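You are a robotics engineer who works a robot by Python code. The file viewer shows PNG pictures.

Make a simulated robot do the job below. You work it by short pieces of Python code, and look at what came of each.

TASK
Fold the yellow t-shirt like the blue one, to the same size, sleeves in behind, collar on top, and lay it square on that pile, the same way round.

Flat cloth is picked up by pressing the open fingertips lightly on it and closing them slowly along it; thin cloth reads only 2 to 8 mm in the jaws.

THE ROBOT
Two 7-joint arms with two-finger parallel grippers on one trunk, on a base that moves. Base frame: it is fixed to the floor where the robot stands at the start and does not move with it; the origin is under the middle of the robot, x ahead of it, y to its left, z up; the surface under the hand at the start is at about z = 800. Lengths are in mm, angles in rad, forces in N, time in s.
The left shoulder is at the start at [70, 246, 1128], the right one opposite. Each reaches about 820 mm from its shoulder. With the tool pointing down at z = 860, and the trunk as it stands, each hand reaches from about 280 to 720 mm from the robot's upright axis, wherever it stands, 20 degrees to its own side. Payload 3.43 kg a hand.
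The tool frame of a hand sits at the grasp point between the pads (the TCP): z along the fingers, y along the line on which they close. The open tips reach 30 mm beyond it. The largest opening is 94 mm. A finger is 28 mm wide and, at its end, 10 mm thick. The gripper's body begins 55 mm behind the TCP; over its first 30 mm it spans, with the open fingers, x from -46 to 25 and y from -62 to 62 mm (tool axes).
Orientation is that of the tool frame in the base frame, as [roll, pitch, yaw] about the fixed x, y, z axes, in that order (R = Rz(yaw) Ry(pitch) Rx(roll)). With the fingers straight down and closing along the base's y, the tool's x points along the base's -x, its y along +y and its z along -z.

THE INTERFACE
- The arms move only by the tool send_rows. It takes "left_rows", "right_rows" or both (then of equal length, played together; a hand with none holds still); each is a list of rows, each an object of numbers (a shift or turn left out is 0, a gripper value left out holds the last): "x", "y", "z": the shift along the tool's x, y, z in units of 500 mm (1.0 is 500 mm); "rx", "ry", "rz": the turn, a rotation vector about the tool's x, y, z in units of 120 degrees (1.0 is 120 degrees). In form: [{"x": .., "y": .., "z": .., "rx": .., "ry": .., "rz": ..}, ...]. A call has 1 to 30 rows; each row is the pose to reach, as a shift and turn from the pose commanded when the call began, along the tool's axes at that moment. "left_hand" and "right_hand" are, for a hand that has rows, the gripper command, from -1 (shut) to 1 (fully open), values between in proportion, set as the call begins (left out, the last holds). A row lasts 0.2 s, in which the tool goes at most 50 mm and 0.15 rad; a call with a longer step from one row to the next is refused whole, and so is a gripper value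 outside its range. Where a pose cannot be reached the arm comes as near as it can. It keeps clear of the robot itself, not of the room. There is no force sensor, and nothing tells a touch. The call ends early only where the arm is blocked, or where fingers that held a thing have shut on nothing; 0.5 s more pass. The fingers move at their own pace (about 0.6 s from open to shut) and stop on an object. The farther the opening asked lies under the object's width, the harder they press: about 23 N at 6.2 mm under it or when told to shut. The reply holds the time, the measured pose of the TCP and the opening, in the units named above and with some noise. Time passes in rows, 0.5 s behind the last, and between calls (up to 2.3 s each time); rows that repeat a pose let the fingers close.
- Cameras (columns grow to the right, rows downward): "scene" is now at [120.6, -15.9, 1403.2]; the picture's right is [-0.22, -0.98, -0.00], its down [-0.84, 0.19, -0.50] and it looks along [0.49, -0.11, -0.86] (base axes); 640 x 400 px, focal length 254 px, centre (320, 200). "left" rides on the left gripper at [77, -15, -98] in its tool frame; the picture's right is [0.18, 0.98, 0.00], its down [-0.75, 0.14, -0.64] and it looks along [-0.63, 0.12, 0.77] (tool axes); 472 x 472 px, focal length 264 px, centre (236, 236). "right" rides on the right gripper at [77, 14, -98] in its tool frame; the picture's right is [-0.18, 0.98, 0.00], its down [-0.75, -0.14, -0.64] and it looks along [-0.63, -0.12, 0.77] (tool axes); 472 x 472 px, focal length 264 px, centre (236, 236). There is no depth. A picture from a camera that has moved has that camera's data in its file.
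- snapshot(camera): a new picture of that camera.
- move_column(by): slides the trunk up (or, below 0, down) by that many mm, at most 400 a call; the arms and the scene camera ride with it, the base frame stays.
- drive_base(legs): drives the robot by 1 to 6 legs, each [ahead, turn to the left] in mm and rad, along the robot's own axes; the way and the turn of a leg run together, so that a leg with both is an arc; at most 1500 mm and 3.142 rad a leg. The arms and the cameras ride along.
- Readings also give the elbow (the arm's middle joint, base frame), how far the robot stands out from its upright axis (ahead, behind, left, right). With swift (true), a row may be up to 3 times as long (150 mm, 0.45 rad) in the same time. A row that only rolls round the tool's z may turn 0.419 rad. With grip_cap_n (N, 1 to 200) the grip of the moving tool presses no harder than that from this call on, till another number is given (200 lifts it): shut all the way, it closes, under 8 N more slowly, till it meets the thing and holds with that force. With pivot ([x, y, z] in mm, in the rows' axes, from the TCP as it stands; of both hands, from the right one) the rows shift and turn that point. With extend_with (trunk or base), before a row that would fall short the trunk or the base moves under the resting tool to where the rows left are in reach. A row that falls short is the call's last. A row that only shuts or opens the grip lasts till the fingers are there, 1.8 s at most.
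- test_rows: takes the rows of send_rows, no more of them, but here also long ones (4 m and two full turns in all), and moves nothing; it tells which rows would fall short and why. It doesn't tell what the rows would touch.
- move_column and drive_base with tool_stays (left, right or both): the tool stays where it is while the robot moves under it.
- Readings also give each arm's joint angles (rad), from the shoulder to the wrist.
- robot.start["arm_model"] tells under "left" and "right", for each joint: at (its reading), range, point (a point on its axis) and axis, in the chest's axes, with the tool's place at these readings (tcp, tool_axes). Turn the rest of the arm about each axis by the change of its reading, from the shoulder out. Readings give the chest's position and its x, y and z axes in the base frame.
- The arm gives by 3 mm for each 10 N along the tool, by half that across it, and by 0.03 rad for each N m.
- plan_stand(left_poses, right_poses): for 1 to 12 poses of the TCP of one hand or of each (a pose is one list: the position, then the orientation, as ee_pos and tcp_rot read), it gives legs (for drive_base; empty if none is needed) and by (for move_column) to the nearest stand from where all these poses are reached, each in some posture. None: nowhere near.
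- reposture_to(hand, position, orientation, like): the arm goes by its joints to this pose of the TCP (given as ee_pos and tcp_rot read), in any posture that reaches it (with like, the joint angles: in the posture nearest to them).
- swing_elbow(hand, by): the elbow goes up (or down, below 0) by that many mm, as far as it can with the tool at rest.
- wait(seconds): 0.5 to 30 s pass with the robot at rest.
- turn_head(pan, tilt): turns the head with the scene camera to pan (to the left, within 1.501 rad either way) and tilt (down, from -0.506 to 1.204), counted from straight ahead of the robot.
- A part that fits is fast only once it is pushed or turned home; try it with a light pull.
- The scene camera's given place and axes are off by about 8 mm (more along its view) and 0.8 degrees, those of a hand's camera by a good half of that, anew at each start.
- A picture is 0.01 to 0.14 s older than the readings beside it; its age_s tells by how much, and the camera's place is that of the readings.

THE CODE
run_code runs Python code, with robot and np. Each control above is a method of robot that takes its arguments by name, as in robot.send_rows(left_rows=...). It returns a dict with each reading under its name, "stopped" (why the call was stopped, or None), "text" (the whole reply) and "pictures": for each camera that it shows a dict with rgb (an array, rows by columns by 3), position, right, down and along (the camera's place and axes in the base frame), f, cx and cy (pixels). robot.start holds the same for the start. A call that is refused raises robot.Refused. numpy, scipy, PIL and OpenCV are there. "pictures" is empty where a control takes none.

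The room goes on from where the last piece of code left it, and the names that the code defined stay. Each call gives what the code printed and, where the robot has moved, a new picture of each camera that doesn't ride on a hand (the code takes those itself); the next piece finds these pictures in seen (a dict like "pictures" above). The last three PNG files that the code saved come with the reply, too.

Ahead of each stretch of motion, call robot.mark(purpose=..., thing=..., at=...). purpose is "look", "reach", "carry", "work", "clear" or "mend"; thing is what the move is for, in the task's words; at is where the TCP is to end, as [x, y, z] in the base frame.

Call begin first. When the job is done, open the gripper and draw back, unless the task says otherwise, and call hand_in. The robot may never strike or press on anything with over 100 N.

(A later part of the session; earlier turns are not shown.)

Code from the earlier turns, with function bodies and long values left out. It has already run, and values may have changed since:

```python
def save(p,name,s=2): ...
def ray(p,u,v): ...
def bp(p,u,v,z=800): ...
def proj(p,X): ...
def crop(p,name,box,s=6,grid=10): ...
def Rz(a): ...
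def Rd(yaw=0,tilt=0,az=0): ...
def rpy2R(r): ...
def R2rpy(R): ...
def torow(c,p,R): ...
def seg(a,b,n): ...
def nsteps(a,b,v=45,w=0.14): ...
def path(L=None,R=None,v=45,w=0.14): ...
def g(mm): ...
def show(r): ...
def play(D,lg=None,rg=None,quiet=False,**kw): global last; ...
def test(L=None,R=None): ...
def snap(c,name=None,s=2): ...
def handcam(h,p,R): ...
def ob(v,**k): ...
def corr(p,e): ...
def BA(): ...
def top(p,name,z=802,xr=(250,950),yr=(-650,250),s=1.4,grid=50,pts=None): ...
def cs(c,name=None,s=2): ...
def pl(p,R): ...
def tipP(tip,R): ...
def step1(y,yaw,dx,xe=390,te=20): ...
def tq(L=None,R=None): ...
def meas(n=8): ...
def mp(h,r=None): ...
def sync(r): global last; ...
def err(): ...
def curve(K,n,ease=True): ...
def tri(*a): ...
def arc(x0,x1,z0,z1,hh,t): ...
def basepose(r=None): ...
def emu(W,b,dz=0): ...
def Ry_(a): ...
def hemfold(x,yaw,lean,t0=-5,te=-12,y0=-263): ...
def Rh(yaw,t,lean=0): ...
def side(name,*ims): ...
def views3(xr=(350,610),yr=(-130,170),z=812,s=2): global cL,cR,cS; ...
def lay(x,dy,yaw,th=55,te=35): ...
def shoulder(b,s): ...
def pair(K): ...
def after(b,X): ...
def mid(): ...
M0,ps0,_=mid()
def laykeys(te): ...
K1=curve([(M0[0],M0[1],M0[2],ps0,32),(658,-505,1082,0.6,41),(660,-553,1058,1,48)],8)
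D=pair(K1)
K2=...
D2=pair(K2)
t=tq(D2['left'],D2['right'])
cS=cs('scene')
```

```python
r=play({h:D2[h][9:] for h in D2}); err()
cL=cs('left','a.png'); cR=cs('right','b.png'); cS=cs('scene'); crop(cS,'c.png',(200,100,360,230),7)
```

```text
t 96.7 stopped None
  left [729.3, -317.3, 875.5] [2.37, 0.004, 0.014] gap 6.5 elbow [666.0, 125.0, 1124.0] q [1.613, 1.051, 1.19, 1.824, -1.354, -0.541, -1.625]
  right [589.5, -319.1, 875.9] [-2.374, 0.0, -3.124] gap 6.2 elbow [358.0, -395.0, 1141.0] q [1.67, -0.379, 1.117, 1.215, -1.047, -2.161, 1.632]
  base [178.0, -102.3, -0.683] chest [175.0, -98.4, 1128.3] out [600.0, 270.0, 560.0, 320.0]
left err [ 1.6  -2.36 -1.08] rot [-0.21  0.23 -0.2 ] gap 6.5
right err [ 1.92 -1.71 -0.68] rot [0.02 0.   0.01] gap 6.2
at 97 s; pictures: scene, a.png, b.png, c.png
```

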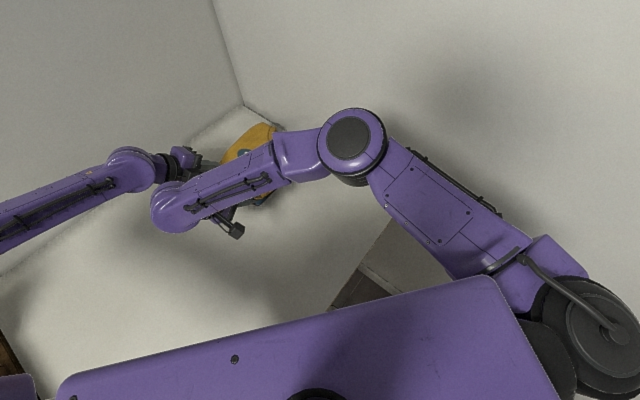

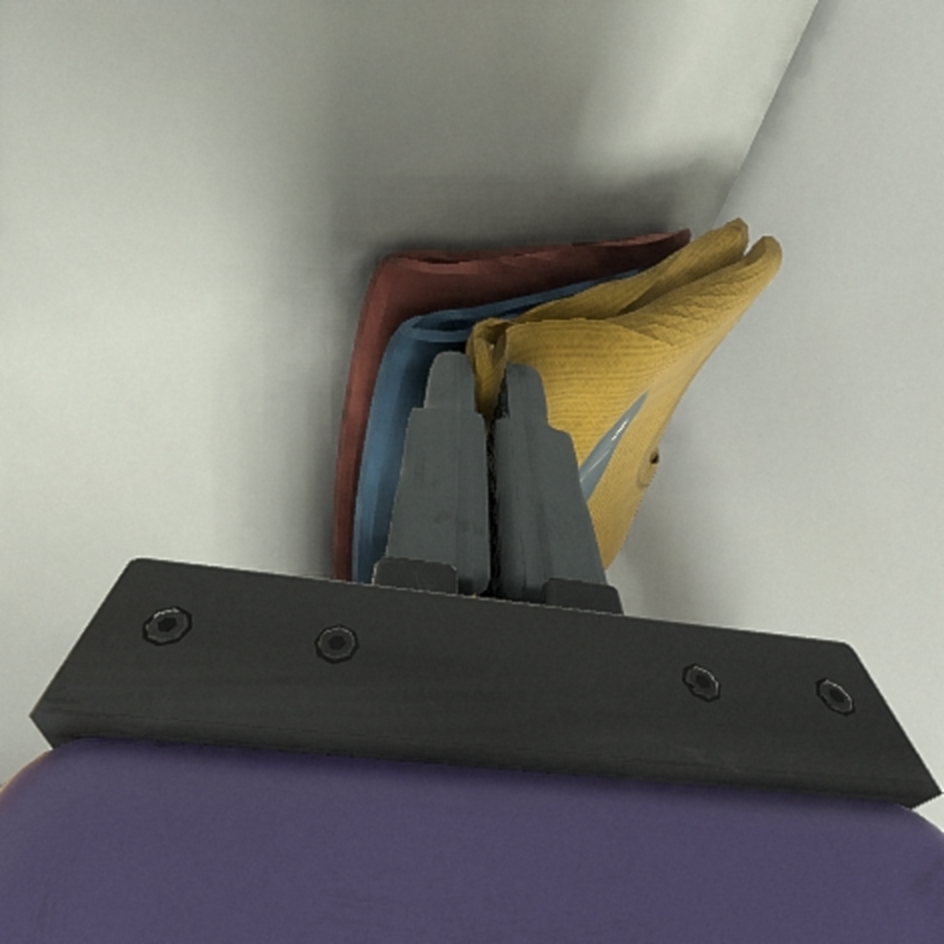

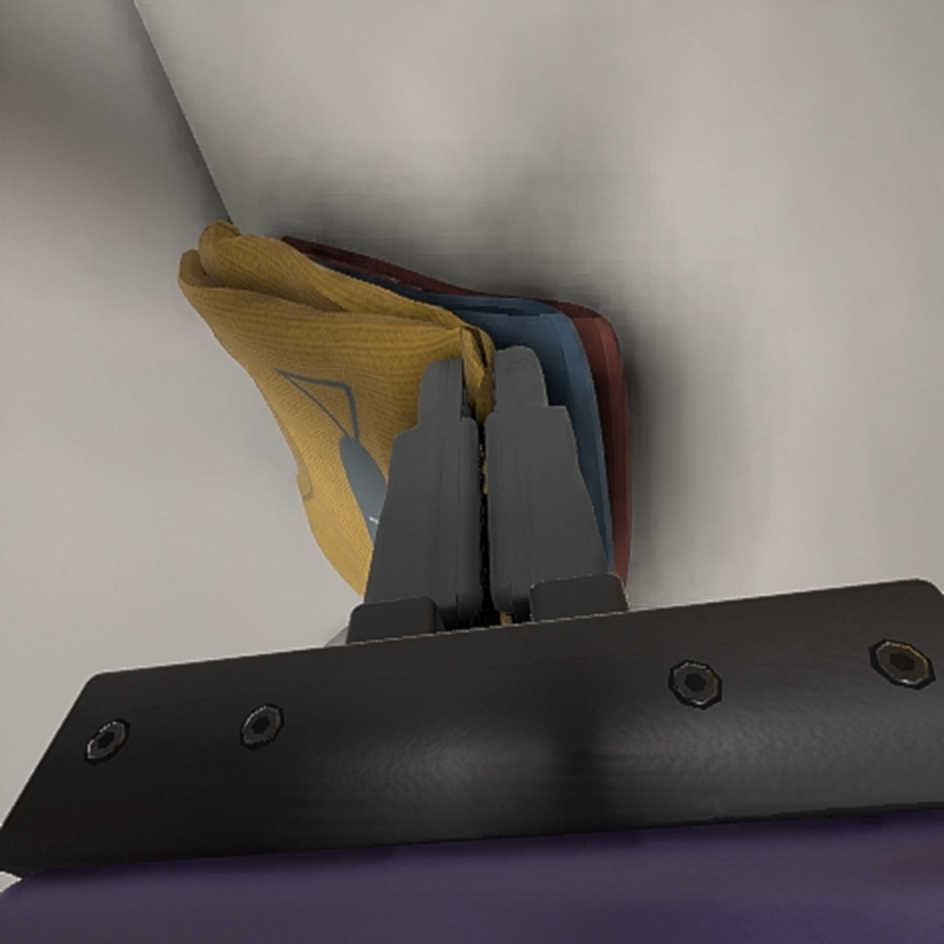

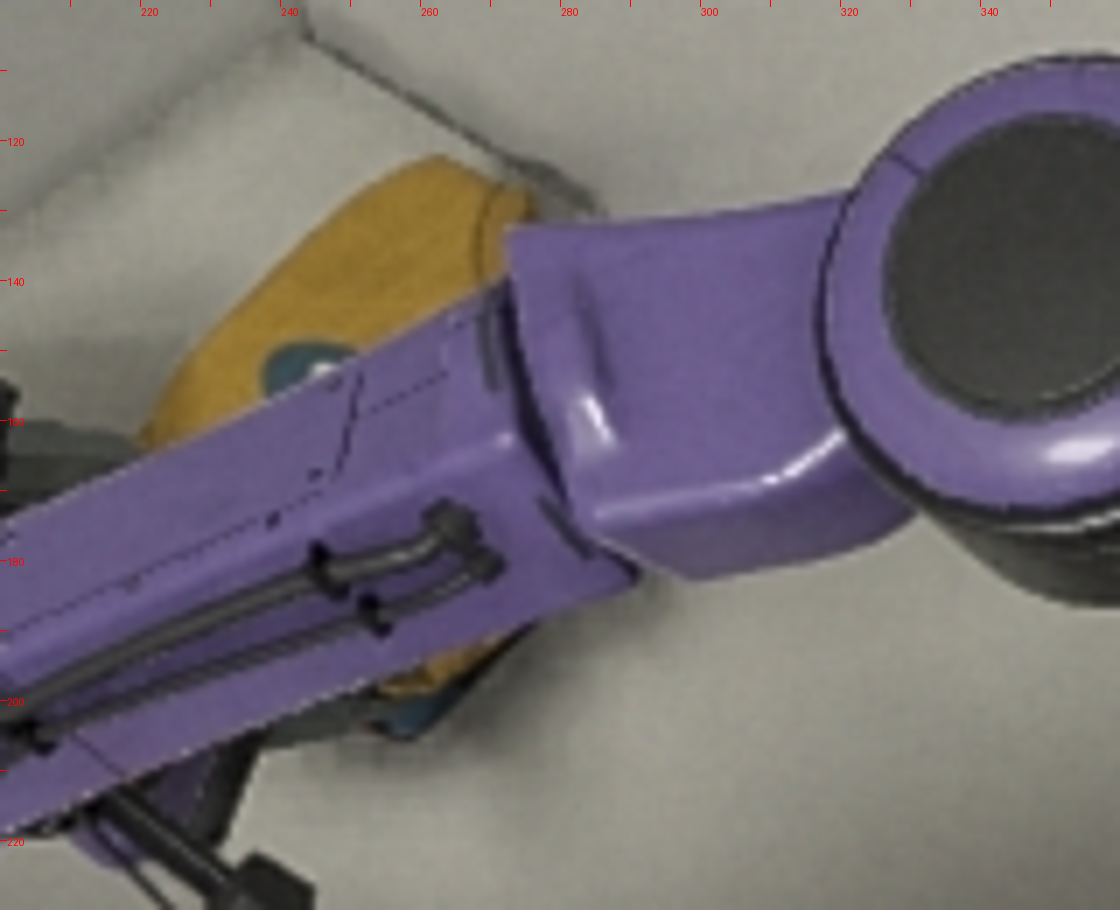

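```python
L10,R10,S10=cL,cR,cS
print('far shoulder',tri((cL,385,119),(cS,262,122.5)))
print('fish eye',tri((cL,312,214),(cS,246,153)))
print('fish tail tip near',bp(cR,139,186,860),bp(cR,175,193,858))
for z in (850,860,870):
    print(z,'near shoulder',bp(cR,92,127,z).round(),'near hem',bp(cR,111,111,z-15).round(),'far shoulder',bp(cL,385,119,z).round(),'far hem',bp(cL,369,110,z-15).round())
print('fold corners',bp(cR,243,170,858).round(),bp(cL,243,161,858).round())
print('blue corners',bp(cR,283,157,830).round(),bp(cL,203,160,828).round(),'red',bp(cR,305,160,812).round(),bp(cL,192,129,810).round())
A=top(cS,None,xr=(540,800),yr=(-620,-290),s=3,grid=25,z=860,pts=[(574,-326),(575,-527),(620,-543),(672,-531),(720,-543),(756,-522),(745,-326)]); A.save('c.png')
crop(cL,'a.png',(220,90,410,310),5); crop(cR,'b.png',(70,90,270,310),5)
```

```text
far shoulder (array([ 762. , -537.1,  850.8]), [[3.1, -1.1], [0.3, 0.9]])
fish eye (array([ 700.9, -415.7,  867. ]), [[0.4, -0.1], [0.0, 0.1]])
fish tail tip near [ 612.55089565 -466.08498269  860.        ] [ 603.66275132 -408.98602     858.        ]
850 near shoulder [ 574. -546.  850.] near hem [ 562. -521.  835.] far shoulder [ 761. -532.  850.] far hem [ 765. -524.  835.]
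860 near shoulder [ 567. -510.  860.] near hem [ 558. -494.  845.] far shoulder [ 766. -496.  860.] far hem [ 769. -494.  845.]
870 near shoulder [ 560. -475.  870.] near hem [ 553. -466.  855.] far shoulder [ 772. -460.  870.] far hem [ 773. -464.  855.]
fold corners [ 569. -334.  858.] [ 756. -328.  858.]
blue corners [ 575. -333.  830.] [ 742. -330.  828.] red [ 585. -332.  812.] [ 752. -335.  810.]
at 97 s; pictures: c.png, a.png, b.png
```

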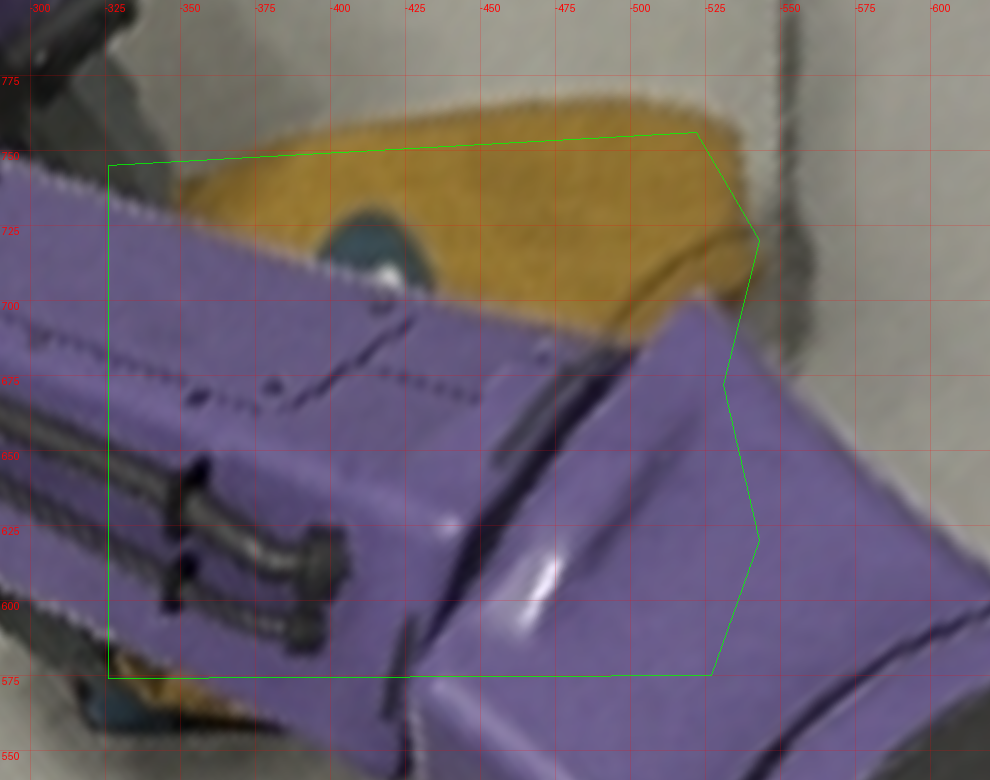

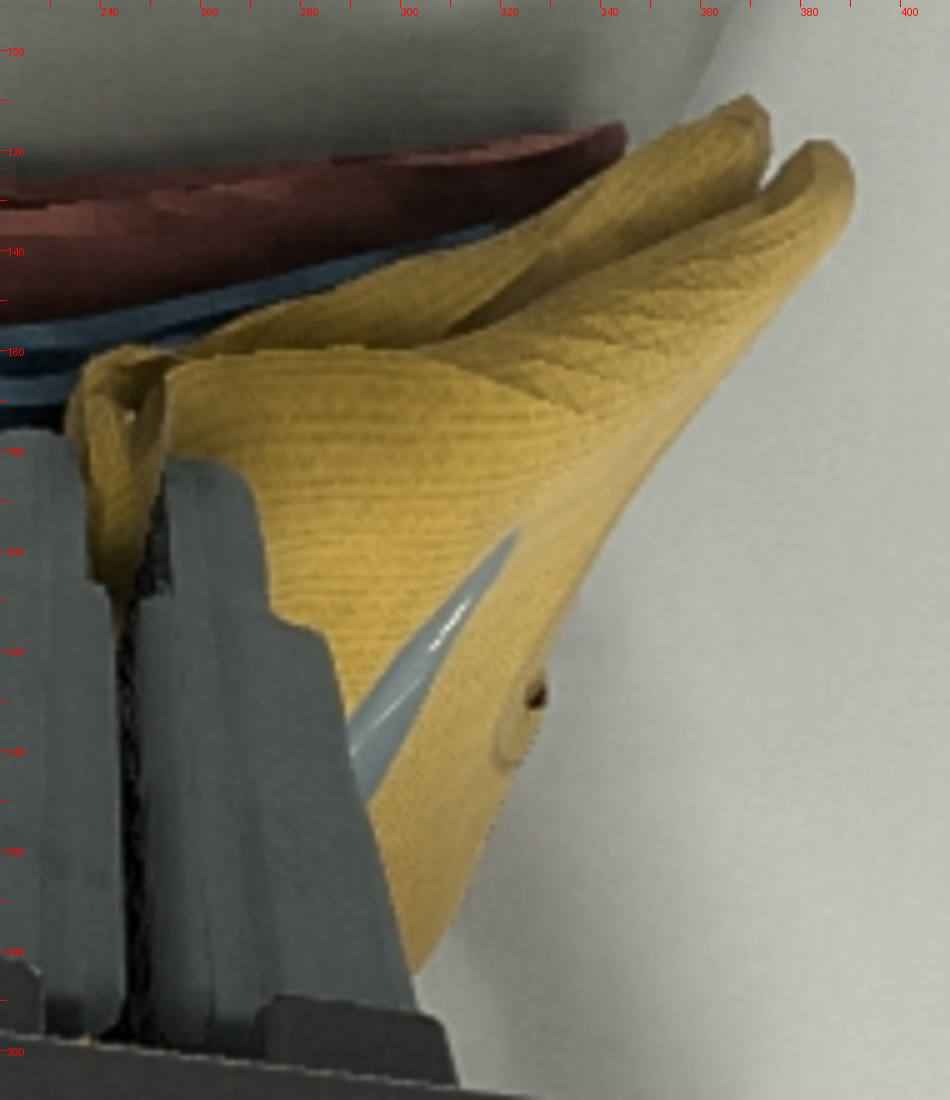

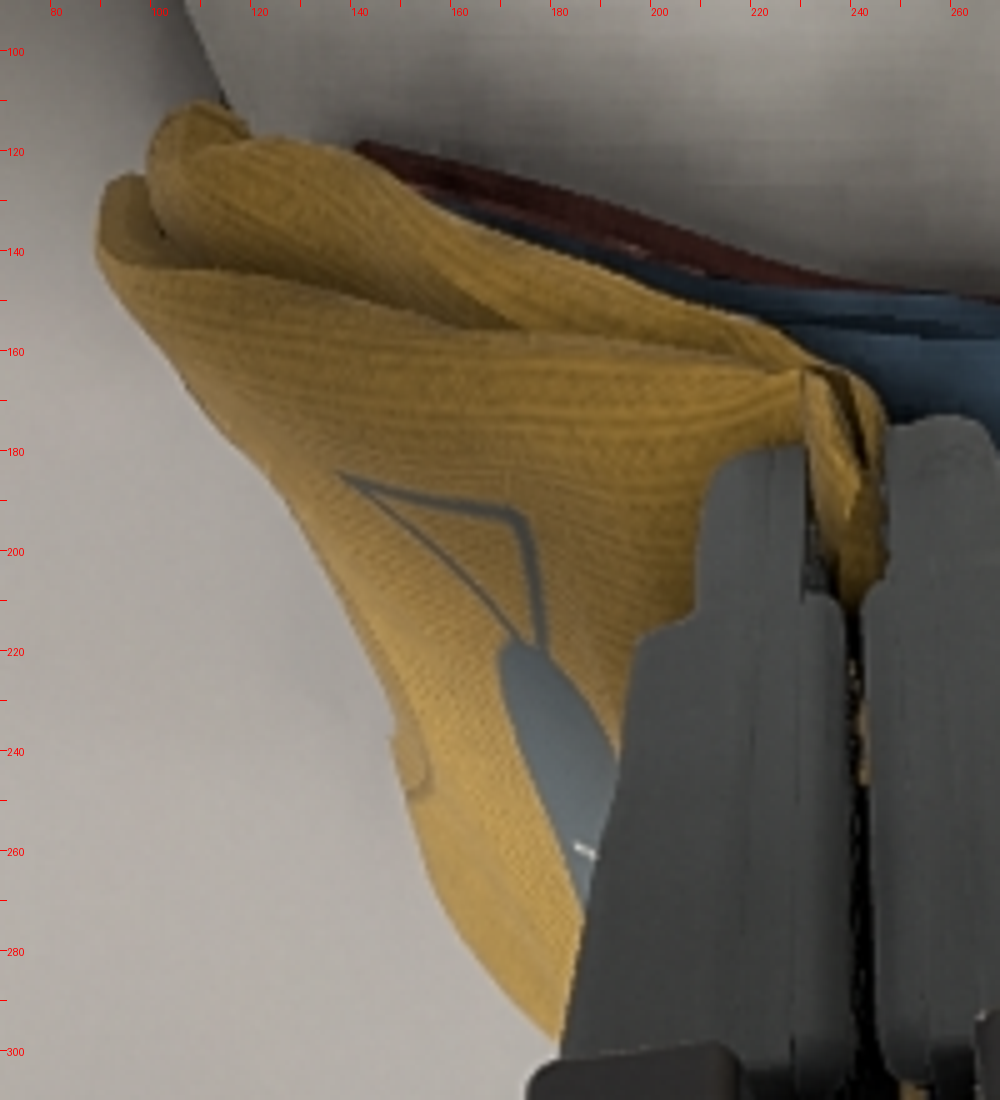

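```python
Da=pair([(658,-334,854.5,1,42),(658,-331,854,1,40)])
Db=pair([(658,-330,854.5,1,39.5),(658,-324,856,1,37.5),(658,-314,858,1,34.5),(658,-303,861,1,31),(658,-292,868,1,27),(658,-282,886,1,22),(658,-276,912,1,17)])
t=tq(Da['left']+Db['left'],Da['right']+Db['right']); print(t)
if t.startswith('every'):
    r=play(Da,quiet=True)
    robot.mark(purpose='clear',thing='folded yellow t-shirt on the pile',at=list(Db['left'][-1][0]))
    r=play(Db,lg=22,rg=22); err()
cL=cs('left','a.png'); cR=cs('right','b.png'); cS=cs('scene'); crop(cS,'c.png',(200,100,360,230),7)
```

```text
every row is in reach
t 99.7 stopped None
  left [729.9, -268.1, 939.1] [2.842, 0.002, 0.021] gap 21.7 elbow [665.0, 113.0, 1177.0] q [1.913, 0.988, 1.14, 1.822, -1.037, -1.285, -1.306]
  right [590.1, -270.3, 939.6] [-2.843, -0.002, -3.121] gap 22.3 elbow [343.0, -439.0, 1161.0] q [1.705, -0.208, 1.426, 1.326, -0.925, -2.033, 1.491]
  base [178.0, -102.3, -0.683] chest [175.6, -98.1, 1127.8] out [590.0, 270.0, 550.0, 310.0]
left err [ 1.99 -2.09 -1.59] rot [-0.17  0.11  0.2 ] gap 21.7
right err [ 2.31 -1.85 -1.09] rot [-0.11  0.11  0.18] gap 22.3
at 100 s; pictures: scene, a.png, b.png, c.png
```

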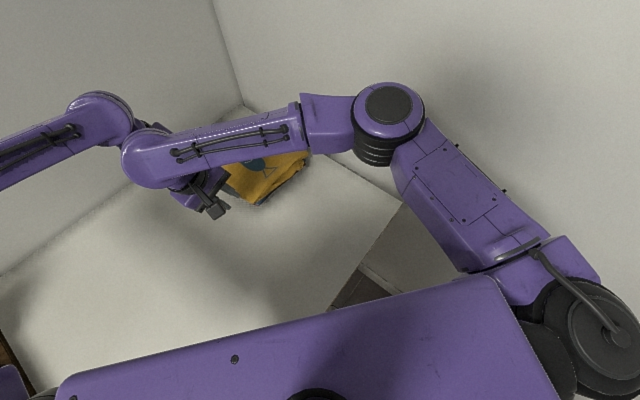

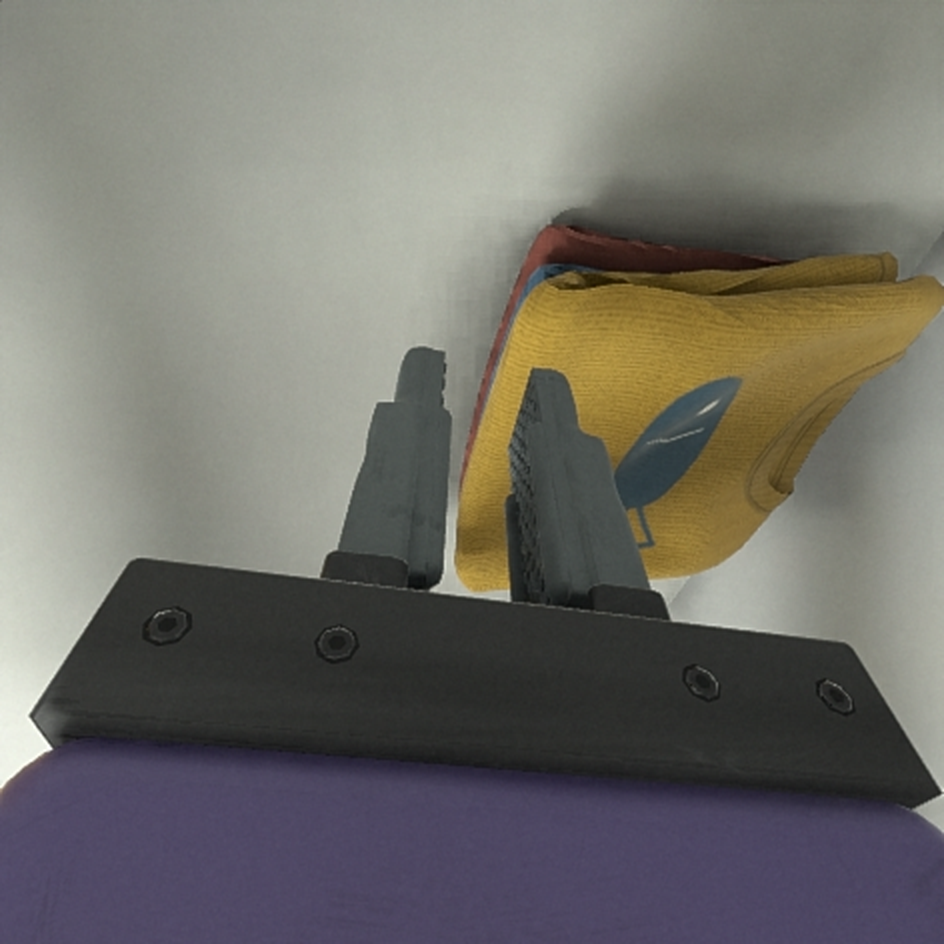

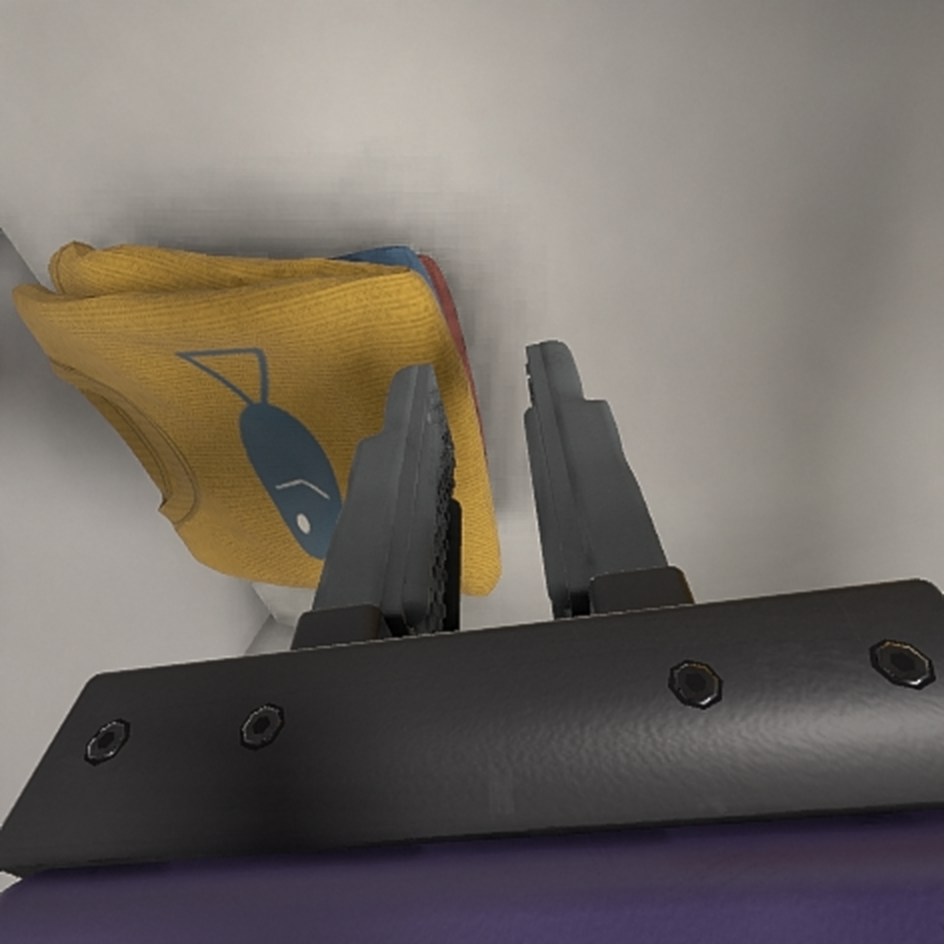

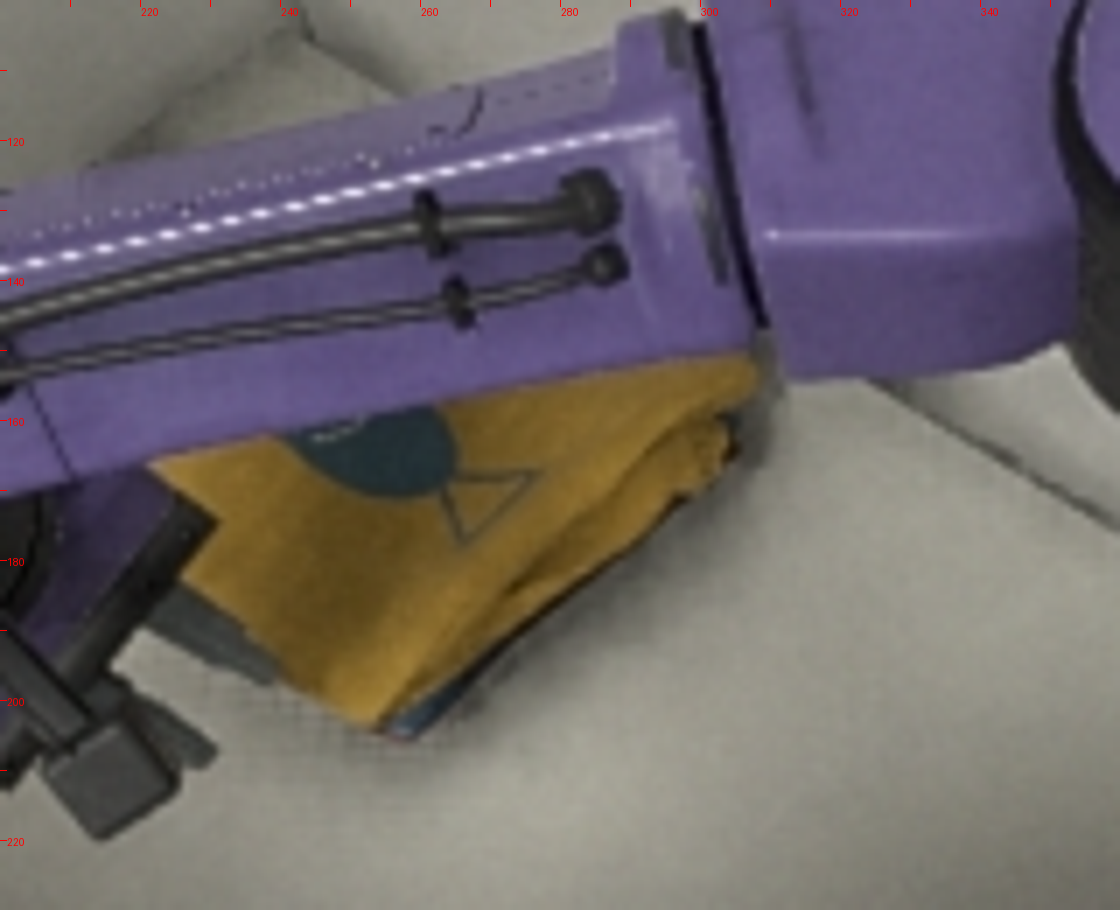

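```python
L11,R11,S11=cL,cR,cS
L=[tipP((718,-240,990),Rz(1)@Rh(180,17)),tipP((700,-190,1060),Rz(1)@Rh(180,20))]
R=[tipP((580,-285,995),Rz(1)@Rh(0,17)),tipP((570,-300,1075),Rz(1)@Rh(0,20))]
D=path(L,R,v=30)
t=tq(D['left'],D['right']); print(t)
if t.startswith('every'):
    robot.mark(purpose='clear',thing='folded yellow t-shirt on the pile',at=list(L[-1][0]))
    r=play(D,lg=94,rg=94); err()
cL=cs('left','a.png'); cR=cs('right','b.png'); cS=cs('scene'); crop(cS,'c.png',(200,100,340,220),8)
```

```text
every row is in reach
t 101.5 stopped None
  left [702.2, -181.8, 1086.8] [2.791, 0.002, 0.017] gap 93.9 elbow [625.0, 201.0, 1189.0] q [2.276, 1.288, 1.211, 2.028, -0.689, -1.714, -1.176]
  right [572.6, -291.7, 1102.4] [-2.798, -0.003, -3.122] gap 93.9 elbow [311.0, -438.0, 1258.0] q [2.054, -0.138, 1.536, 1.307, -0.49, -2.314, 1.552]
  base [178.0, -102.3, -0.683] chest [175.5, -98.1, 1127.2] out [510.0, 270.0, 590.0, 310.0]
left err [ 2.38 -2.06 -1.39] rot [-0.09  0.11 -0.03] gap 93.9
right err [ 2.78 -1.96 -0.79] rot [0.31 0.18 0.12] gap 93.9
at 101 s; pictures: scene, a.png, b.png, c.png
```

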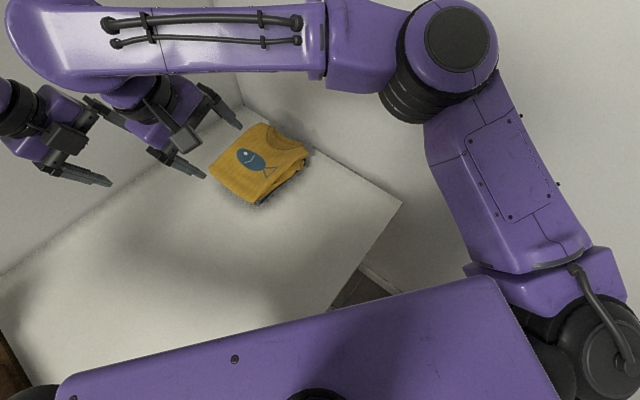

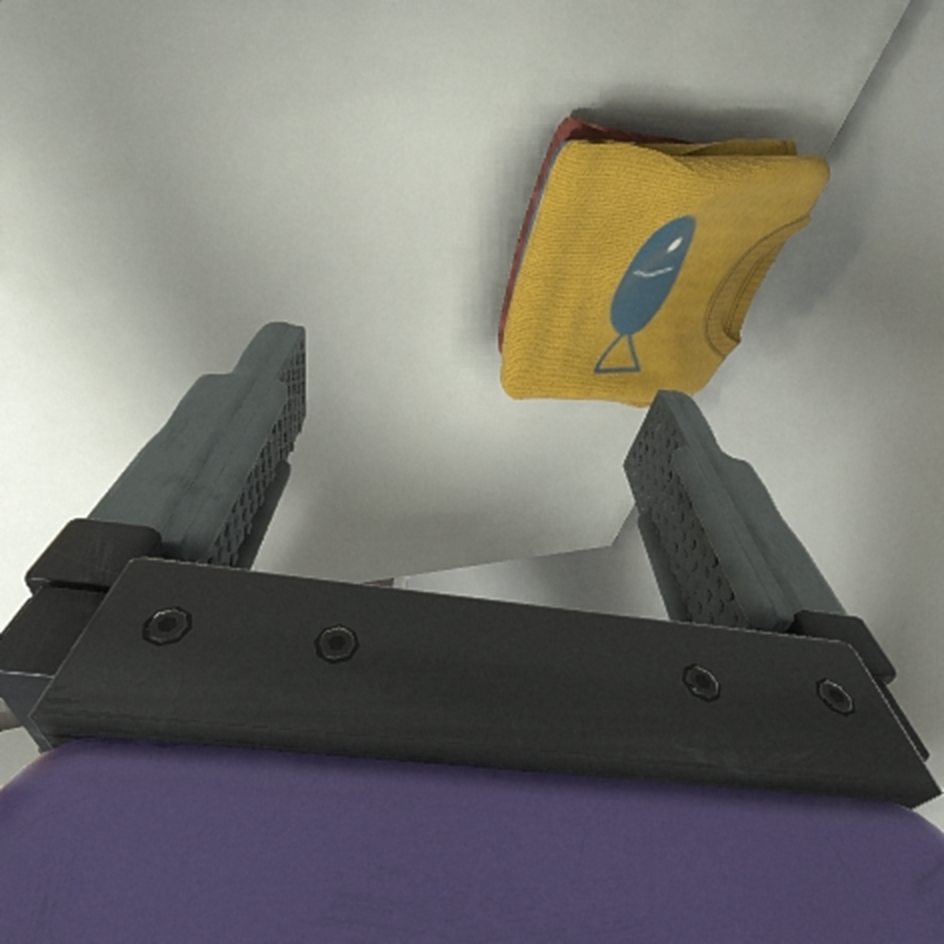

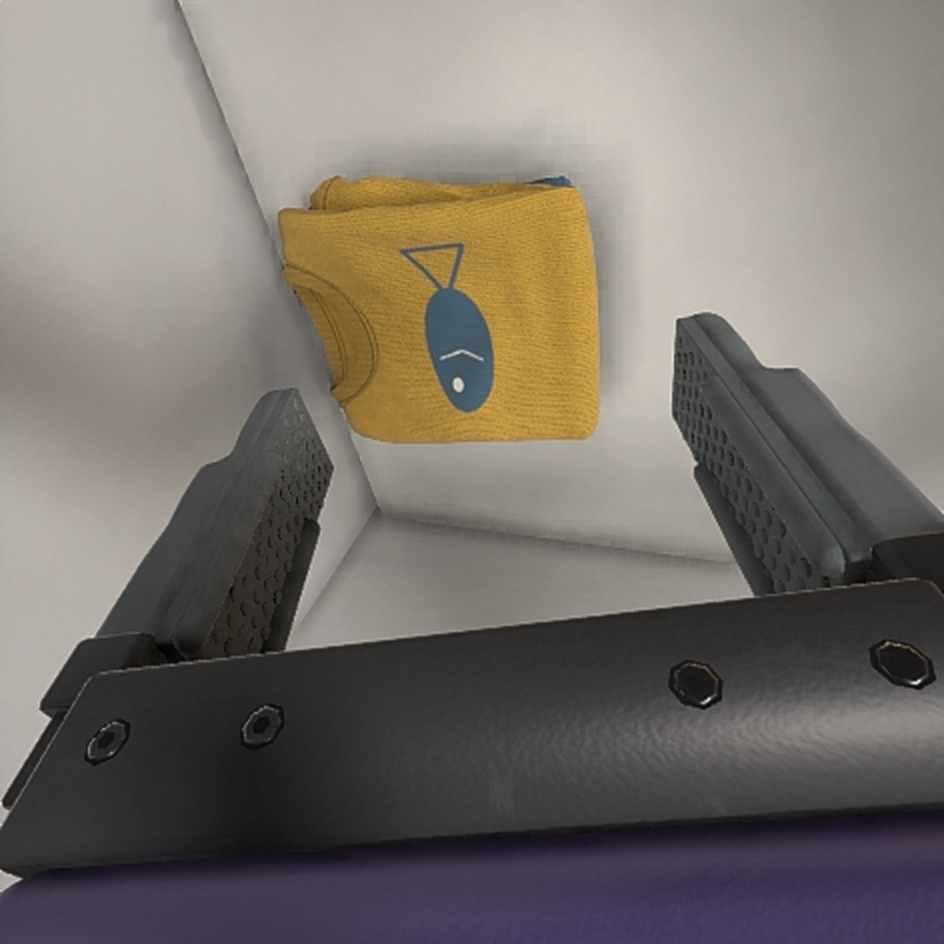

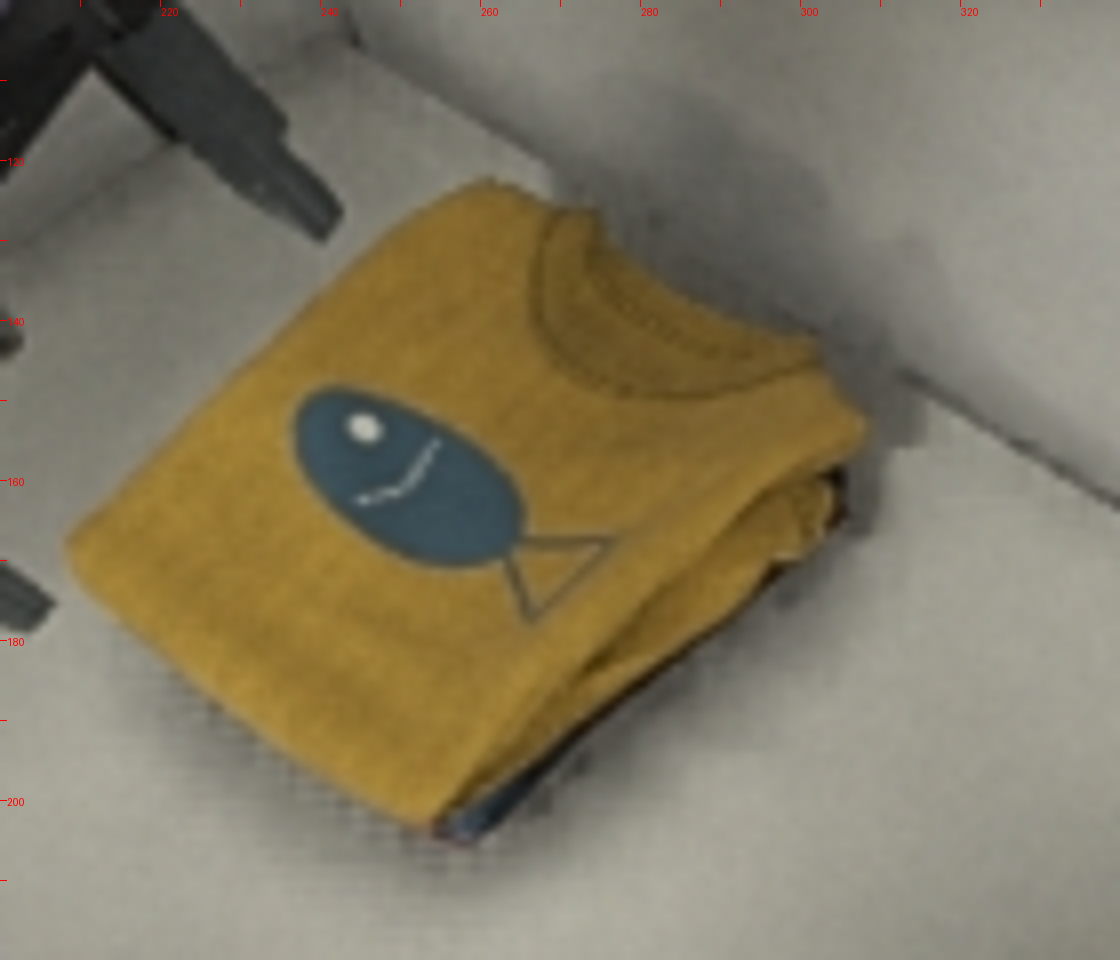

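```python
cL=cs('left'); cR=cs('right'); cS=cs('scene')
F={'fold near':tri((cS,254,204),(cR,290,94),(cL,254,198)),
   'fold far':tri((cS,208.5,168),(cR,297,217),(cL,284,71)),
   'shoulder near':tri((cS,308.5,153),(cR,139.5,105)),
   'shoulder far':tri((cS,261,122.5),(cL,414,82)),
   'collar near':tri((cS,302,143),(cR,141,135),(cL,370,171)),
   'collar far':tri((cS,274.5,126.5),(cR,165,195),(cL,405,110)),
   'eye':tri((cS,245.6,153.5),(cR,229,192.5),(cL,337,122.5)),
   'hem near':tri((cS,299,170),(cR,169,88))}
for k,v in F.items(): print(k,v)
blue=[(574,-326),(575,-527),(620,-543),(672,-531),(720,-543),(756,-522),(745,-326)]
side('a.png',*[top(c,None,xr=(530,800),yr=(-590,-280),s=2,grid=25,z=855,pts=blue) for c in (cL,cR,cS)])
crop(cR,'b.png',(125,70,315,235),6)
save(cS,'c.png')
```

```text
fold near (array([ 572.1, -318.9,  860.4]), [[-0.0, -1.3], [0.5, -2.0], [-1.2, -0.4]])
fold far (array([ 744.1, -315.3,  860.8]), [[-0.1, 1.0], [0.2, 0.3], [2.4, -0.2]])
shoulder near (array([ 570.2, -530.9,  856.2]), [[0.0, -0.0], [0.0, -0.0]])
shoulder far (array([ 761.2, -531.4,  855.2]), [[-0.0, 0.6], [1.4, -0.2]])
collar near (array([ 615.3, -555.6,  846. ]), [[0.3, -0.1], [1.2, 0.1], [0.5, 0.3]])
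collar far (array([ 722.7, -551.4,  849.8]), [[0.3, -0.1], [1.2, -0.0], [0.7, 0.3]])
eye (array([ 698.2, -412.7,  869.4]), [[0.1, -0.1], [1.4, -0.7], [1.4, -0.0]])
hem near (array([ 552.5, -470. ,  859. ]), [[0.2, -1.0], [1.8, -1.3]])
at 101 s; pictures: a.png, b.png, c.png
```

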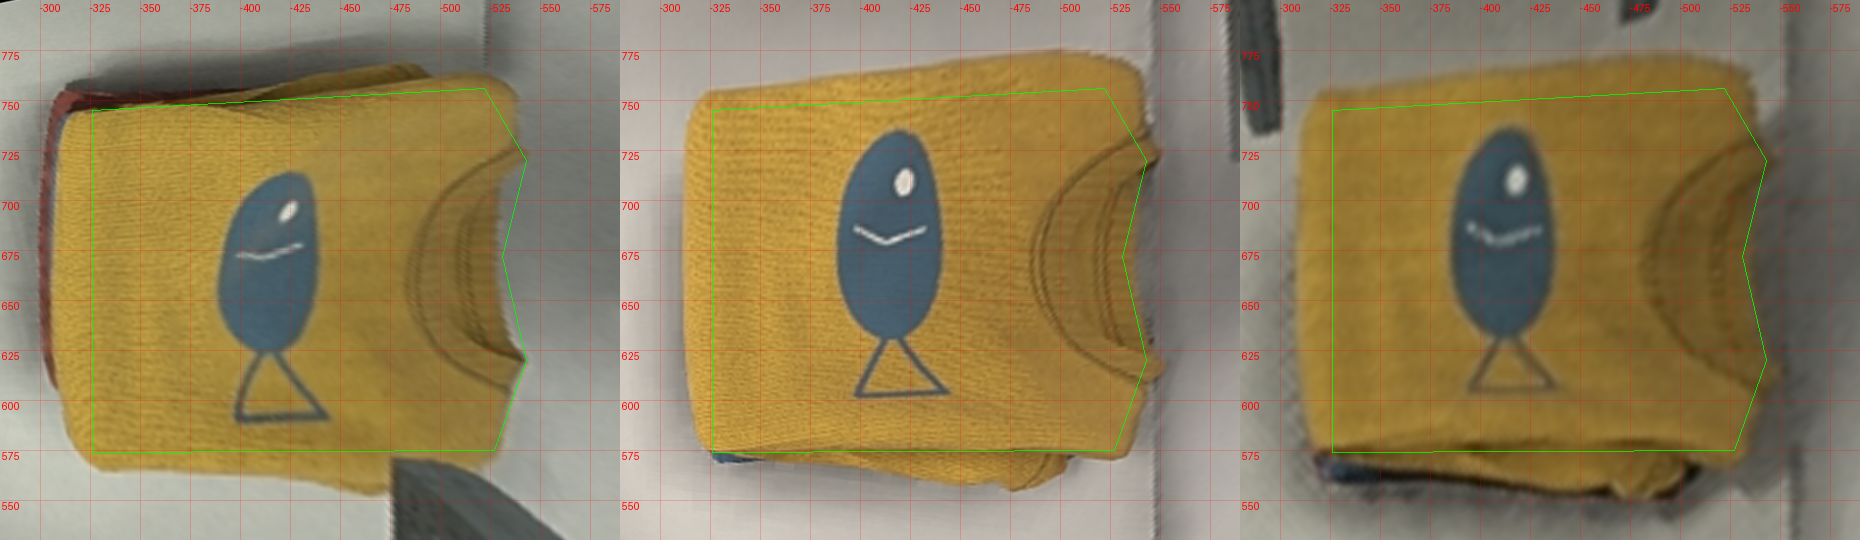

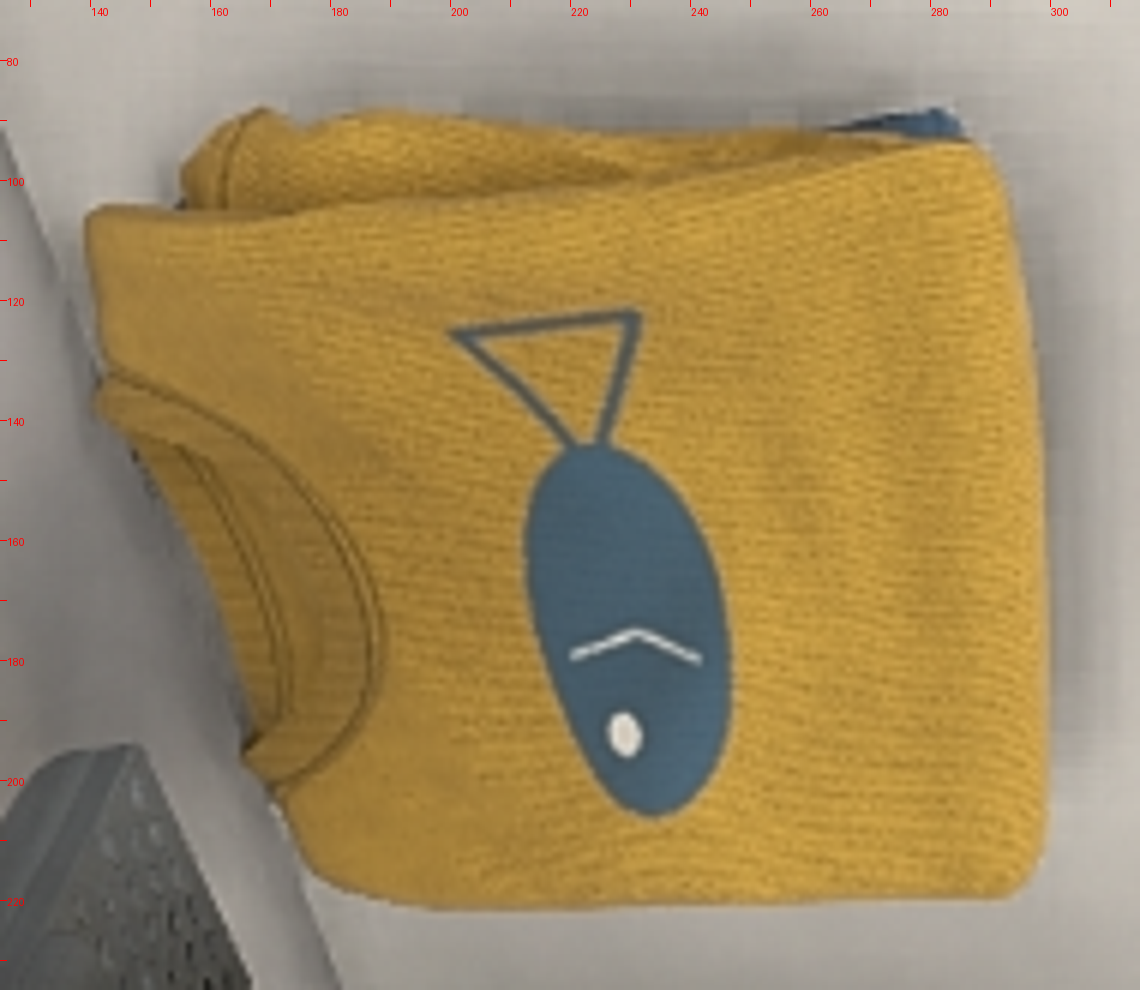

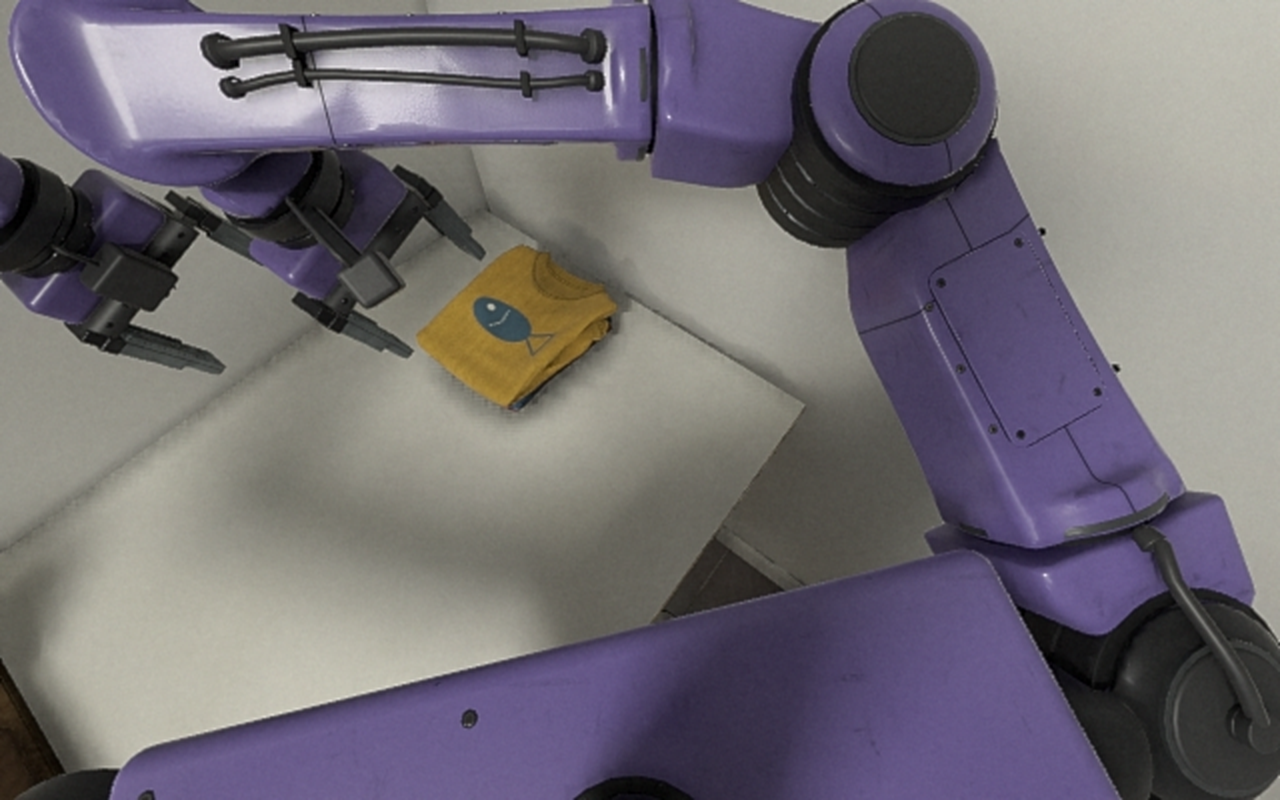

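```python
L12,R12,S12=cL,cR,cS
crop(R11,'a.png',(0,105,240,200),5)
crop(L11,'b.png',(250,100,472,180),6)
crop(L12,'c.png',(260,50,420,110),8)
for p in (R11,R12,L11,L12,S12): print(p['position'].round())
```

```text
[ 515. -236. 1022.]
[ 498. -254. 1183.]
[ 805. -221. 1025.]
[ 778. -131. 1170.]
[ 251. -178. 1419.]
at 101 s; pictures: a.png, b.png, c.png
```

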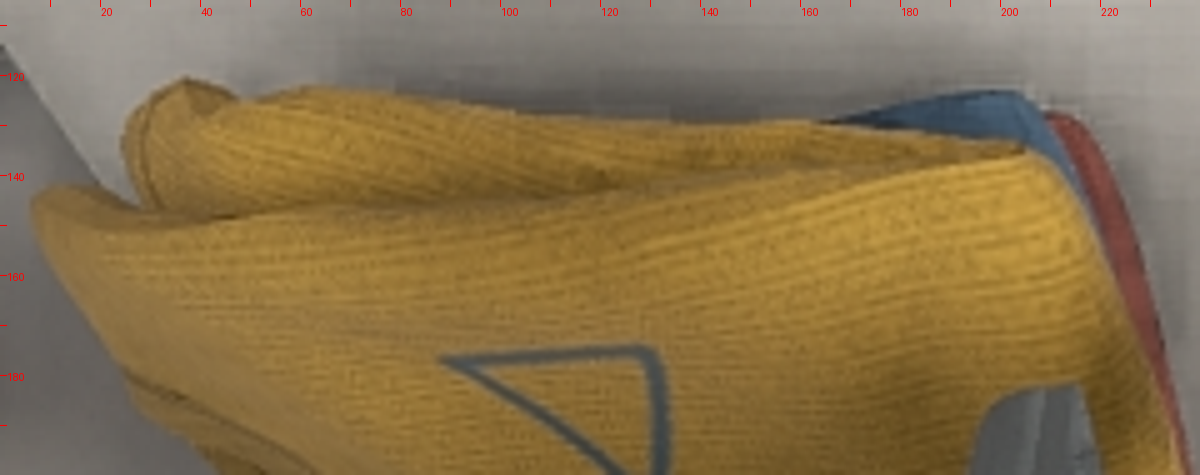

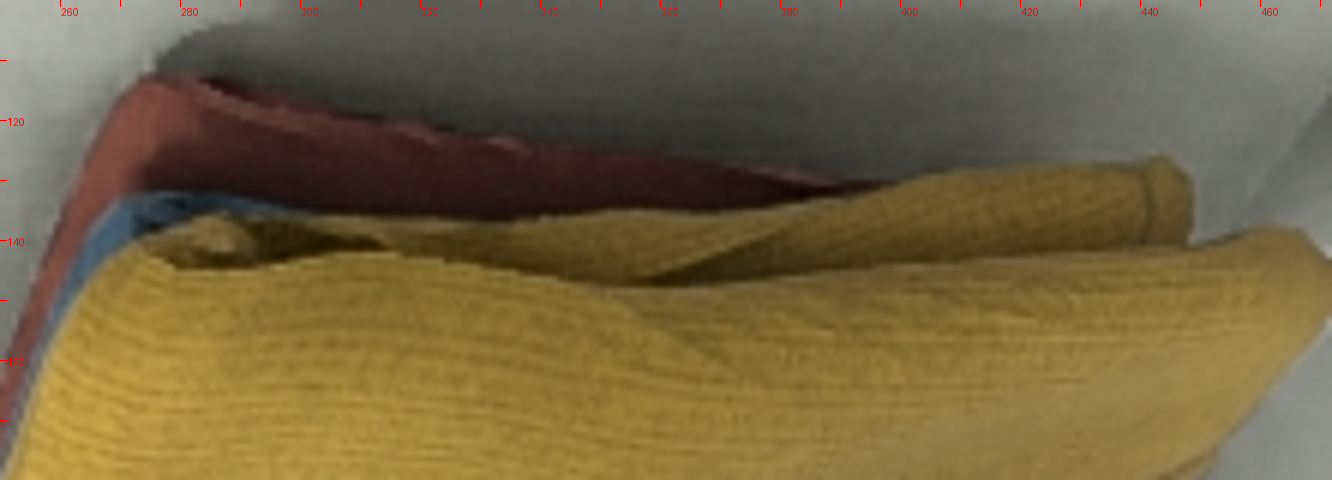

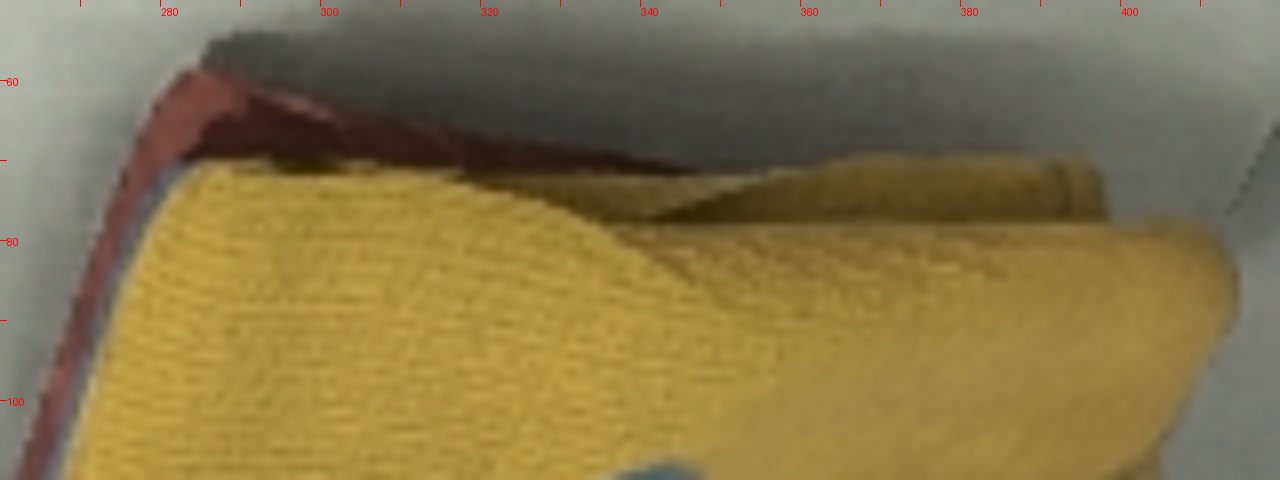

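```python
print('near hem tip',tri((R11,37,120.5),(R12,168.5,88),(S12,298.5,170)))
print('near hem tip',tri((R11,37,120.5),(R12,168.5,88)))
print('near stitch top',tri((R11,32,147),(R12,162.5,104)))
print('near bulge',tri((R11,63,122.5),(R12,189,88.5)))
print('far hem',tri((L11,443,126),(L12,394.5,69)))
print('far stitch',tri((L11,440,128),(L12,391.5,70.5)))
for z in (830,840,850):
    print(z,[bp(R12,u,v,z).round()[:2].tolist() for u,v in [(168.5,88),(189,88.5),(215,91),(250,91.5)]],[bp(L12,u,v,z).round()[:2].tolist() for u,v in [(394,69),(368,69),(350,72),(320,71)]])
def pat(xn,xf,y,z,a=15):
    return [tipP((xf,y,z),Rz(3)@Rh(180,a))],[tipP((xn,y,z),Rh(0,a))]
for a in (10,20,30):
    L=[];R=[]
    for w in [(528,795,-470,900),(528,795,-472,828),(564,768,-472,828),(530,795,-472,830),(530,795,-440,920)]:
        l,r_=pat(*w,a=a); L+=l; R+=r_
    print(a,tq(L,R))
```

```text
near hem tip (array([ 554. , -471.3,  855.7]), [[-1.6, 0.5], [3.1, -0.5], [0.7, -0.8]])
near hem tip (array([ 555.9, -482.8,  845.9]), [[-0.1, -0.1], [0.0, 0.1]])
near stitch top (array([ 572.6, -490.5,  858.9]), [[-1.0, -1.4], [0.4, 1.0]])
near bulge (array([ 558.8, -450.5,  849.1]), [[-0.1, -0.1], [0.0, 0.1]])
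far hem (array([ 768.9, -498.7,  838.6]), [[0.4, -0.2], [-0.2, 0.2]])
far stitch (array([ 767. , -491.9,  841.4]), [[-0.3, 0.2], [0.2, -0.1]])
830 [[559.0, -494.0], [562.0, -462.0], [569.0, -424.0], [574.0, -376.0]] [[769.0, -508.0], [762.0, -461.0], [754.0, -432.0], [748.0, -383.0]]
840 [[557.0, -487.0], [560.0, -456.0], [567.0, -419.0], [572.0, -373.0]] [[769.0, -496.0], [762.0, -451.0], [755.0, -423.0], [749.0, -376.0]]
850 [[555.0, -480.0], [559.0, -450.0], [565.0, -414.0], [570.0, -369.0]] [[769.0, -485.0], [763.0, -441.0], [755.0, -414.0], [750.0, -368.0]]
10 left hand would fall short: row 1, 2, 4 (row 1: the arm is stretched; short by 7.0 mm and 0.0 rad
20 every row is in reach
30 every row is in reach
at 101 s; pictures: scene
```

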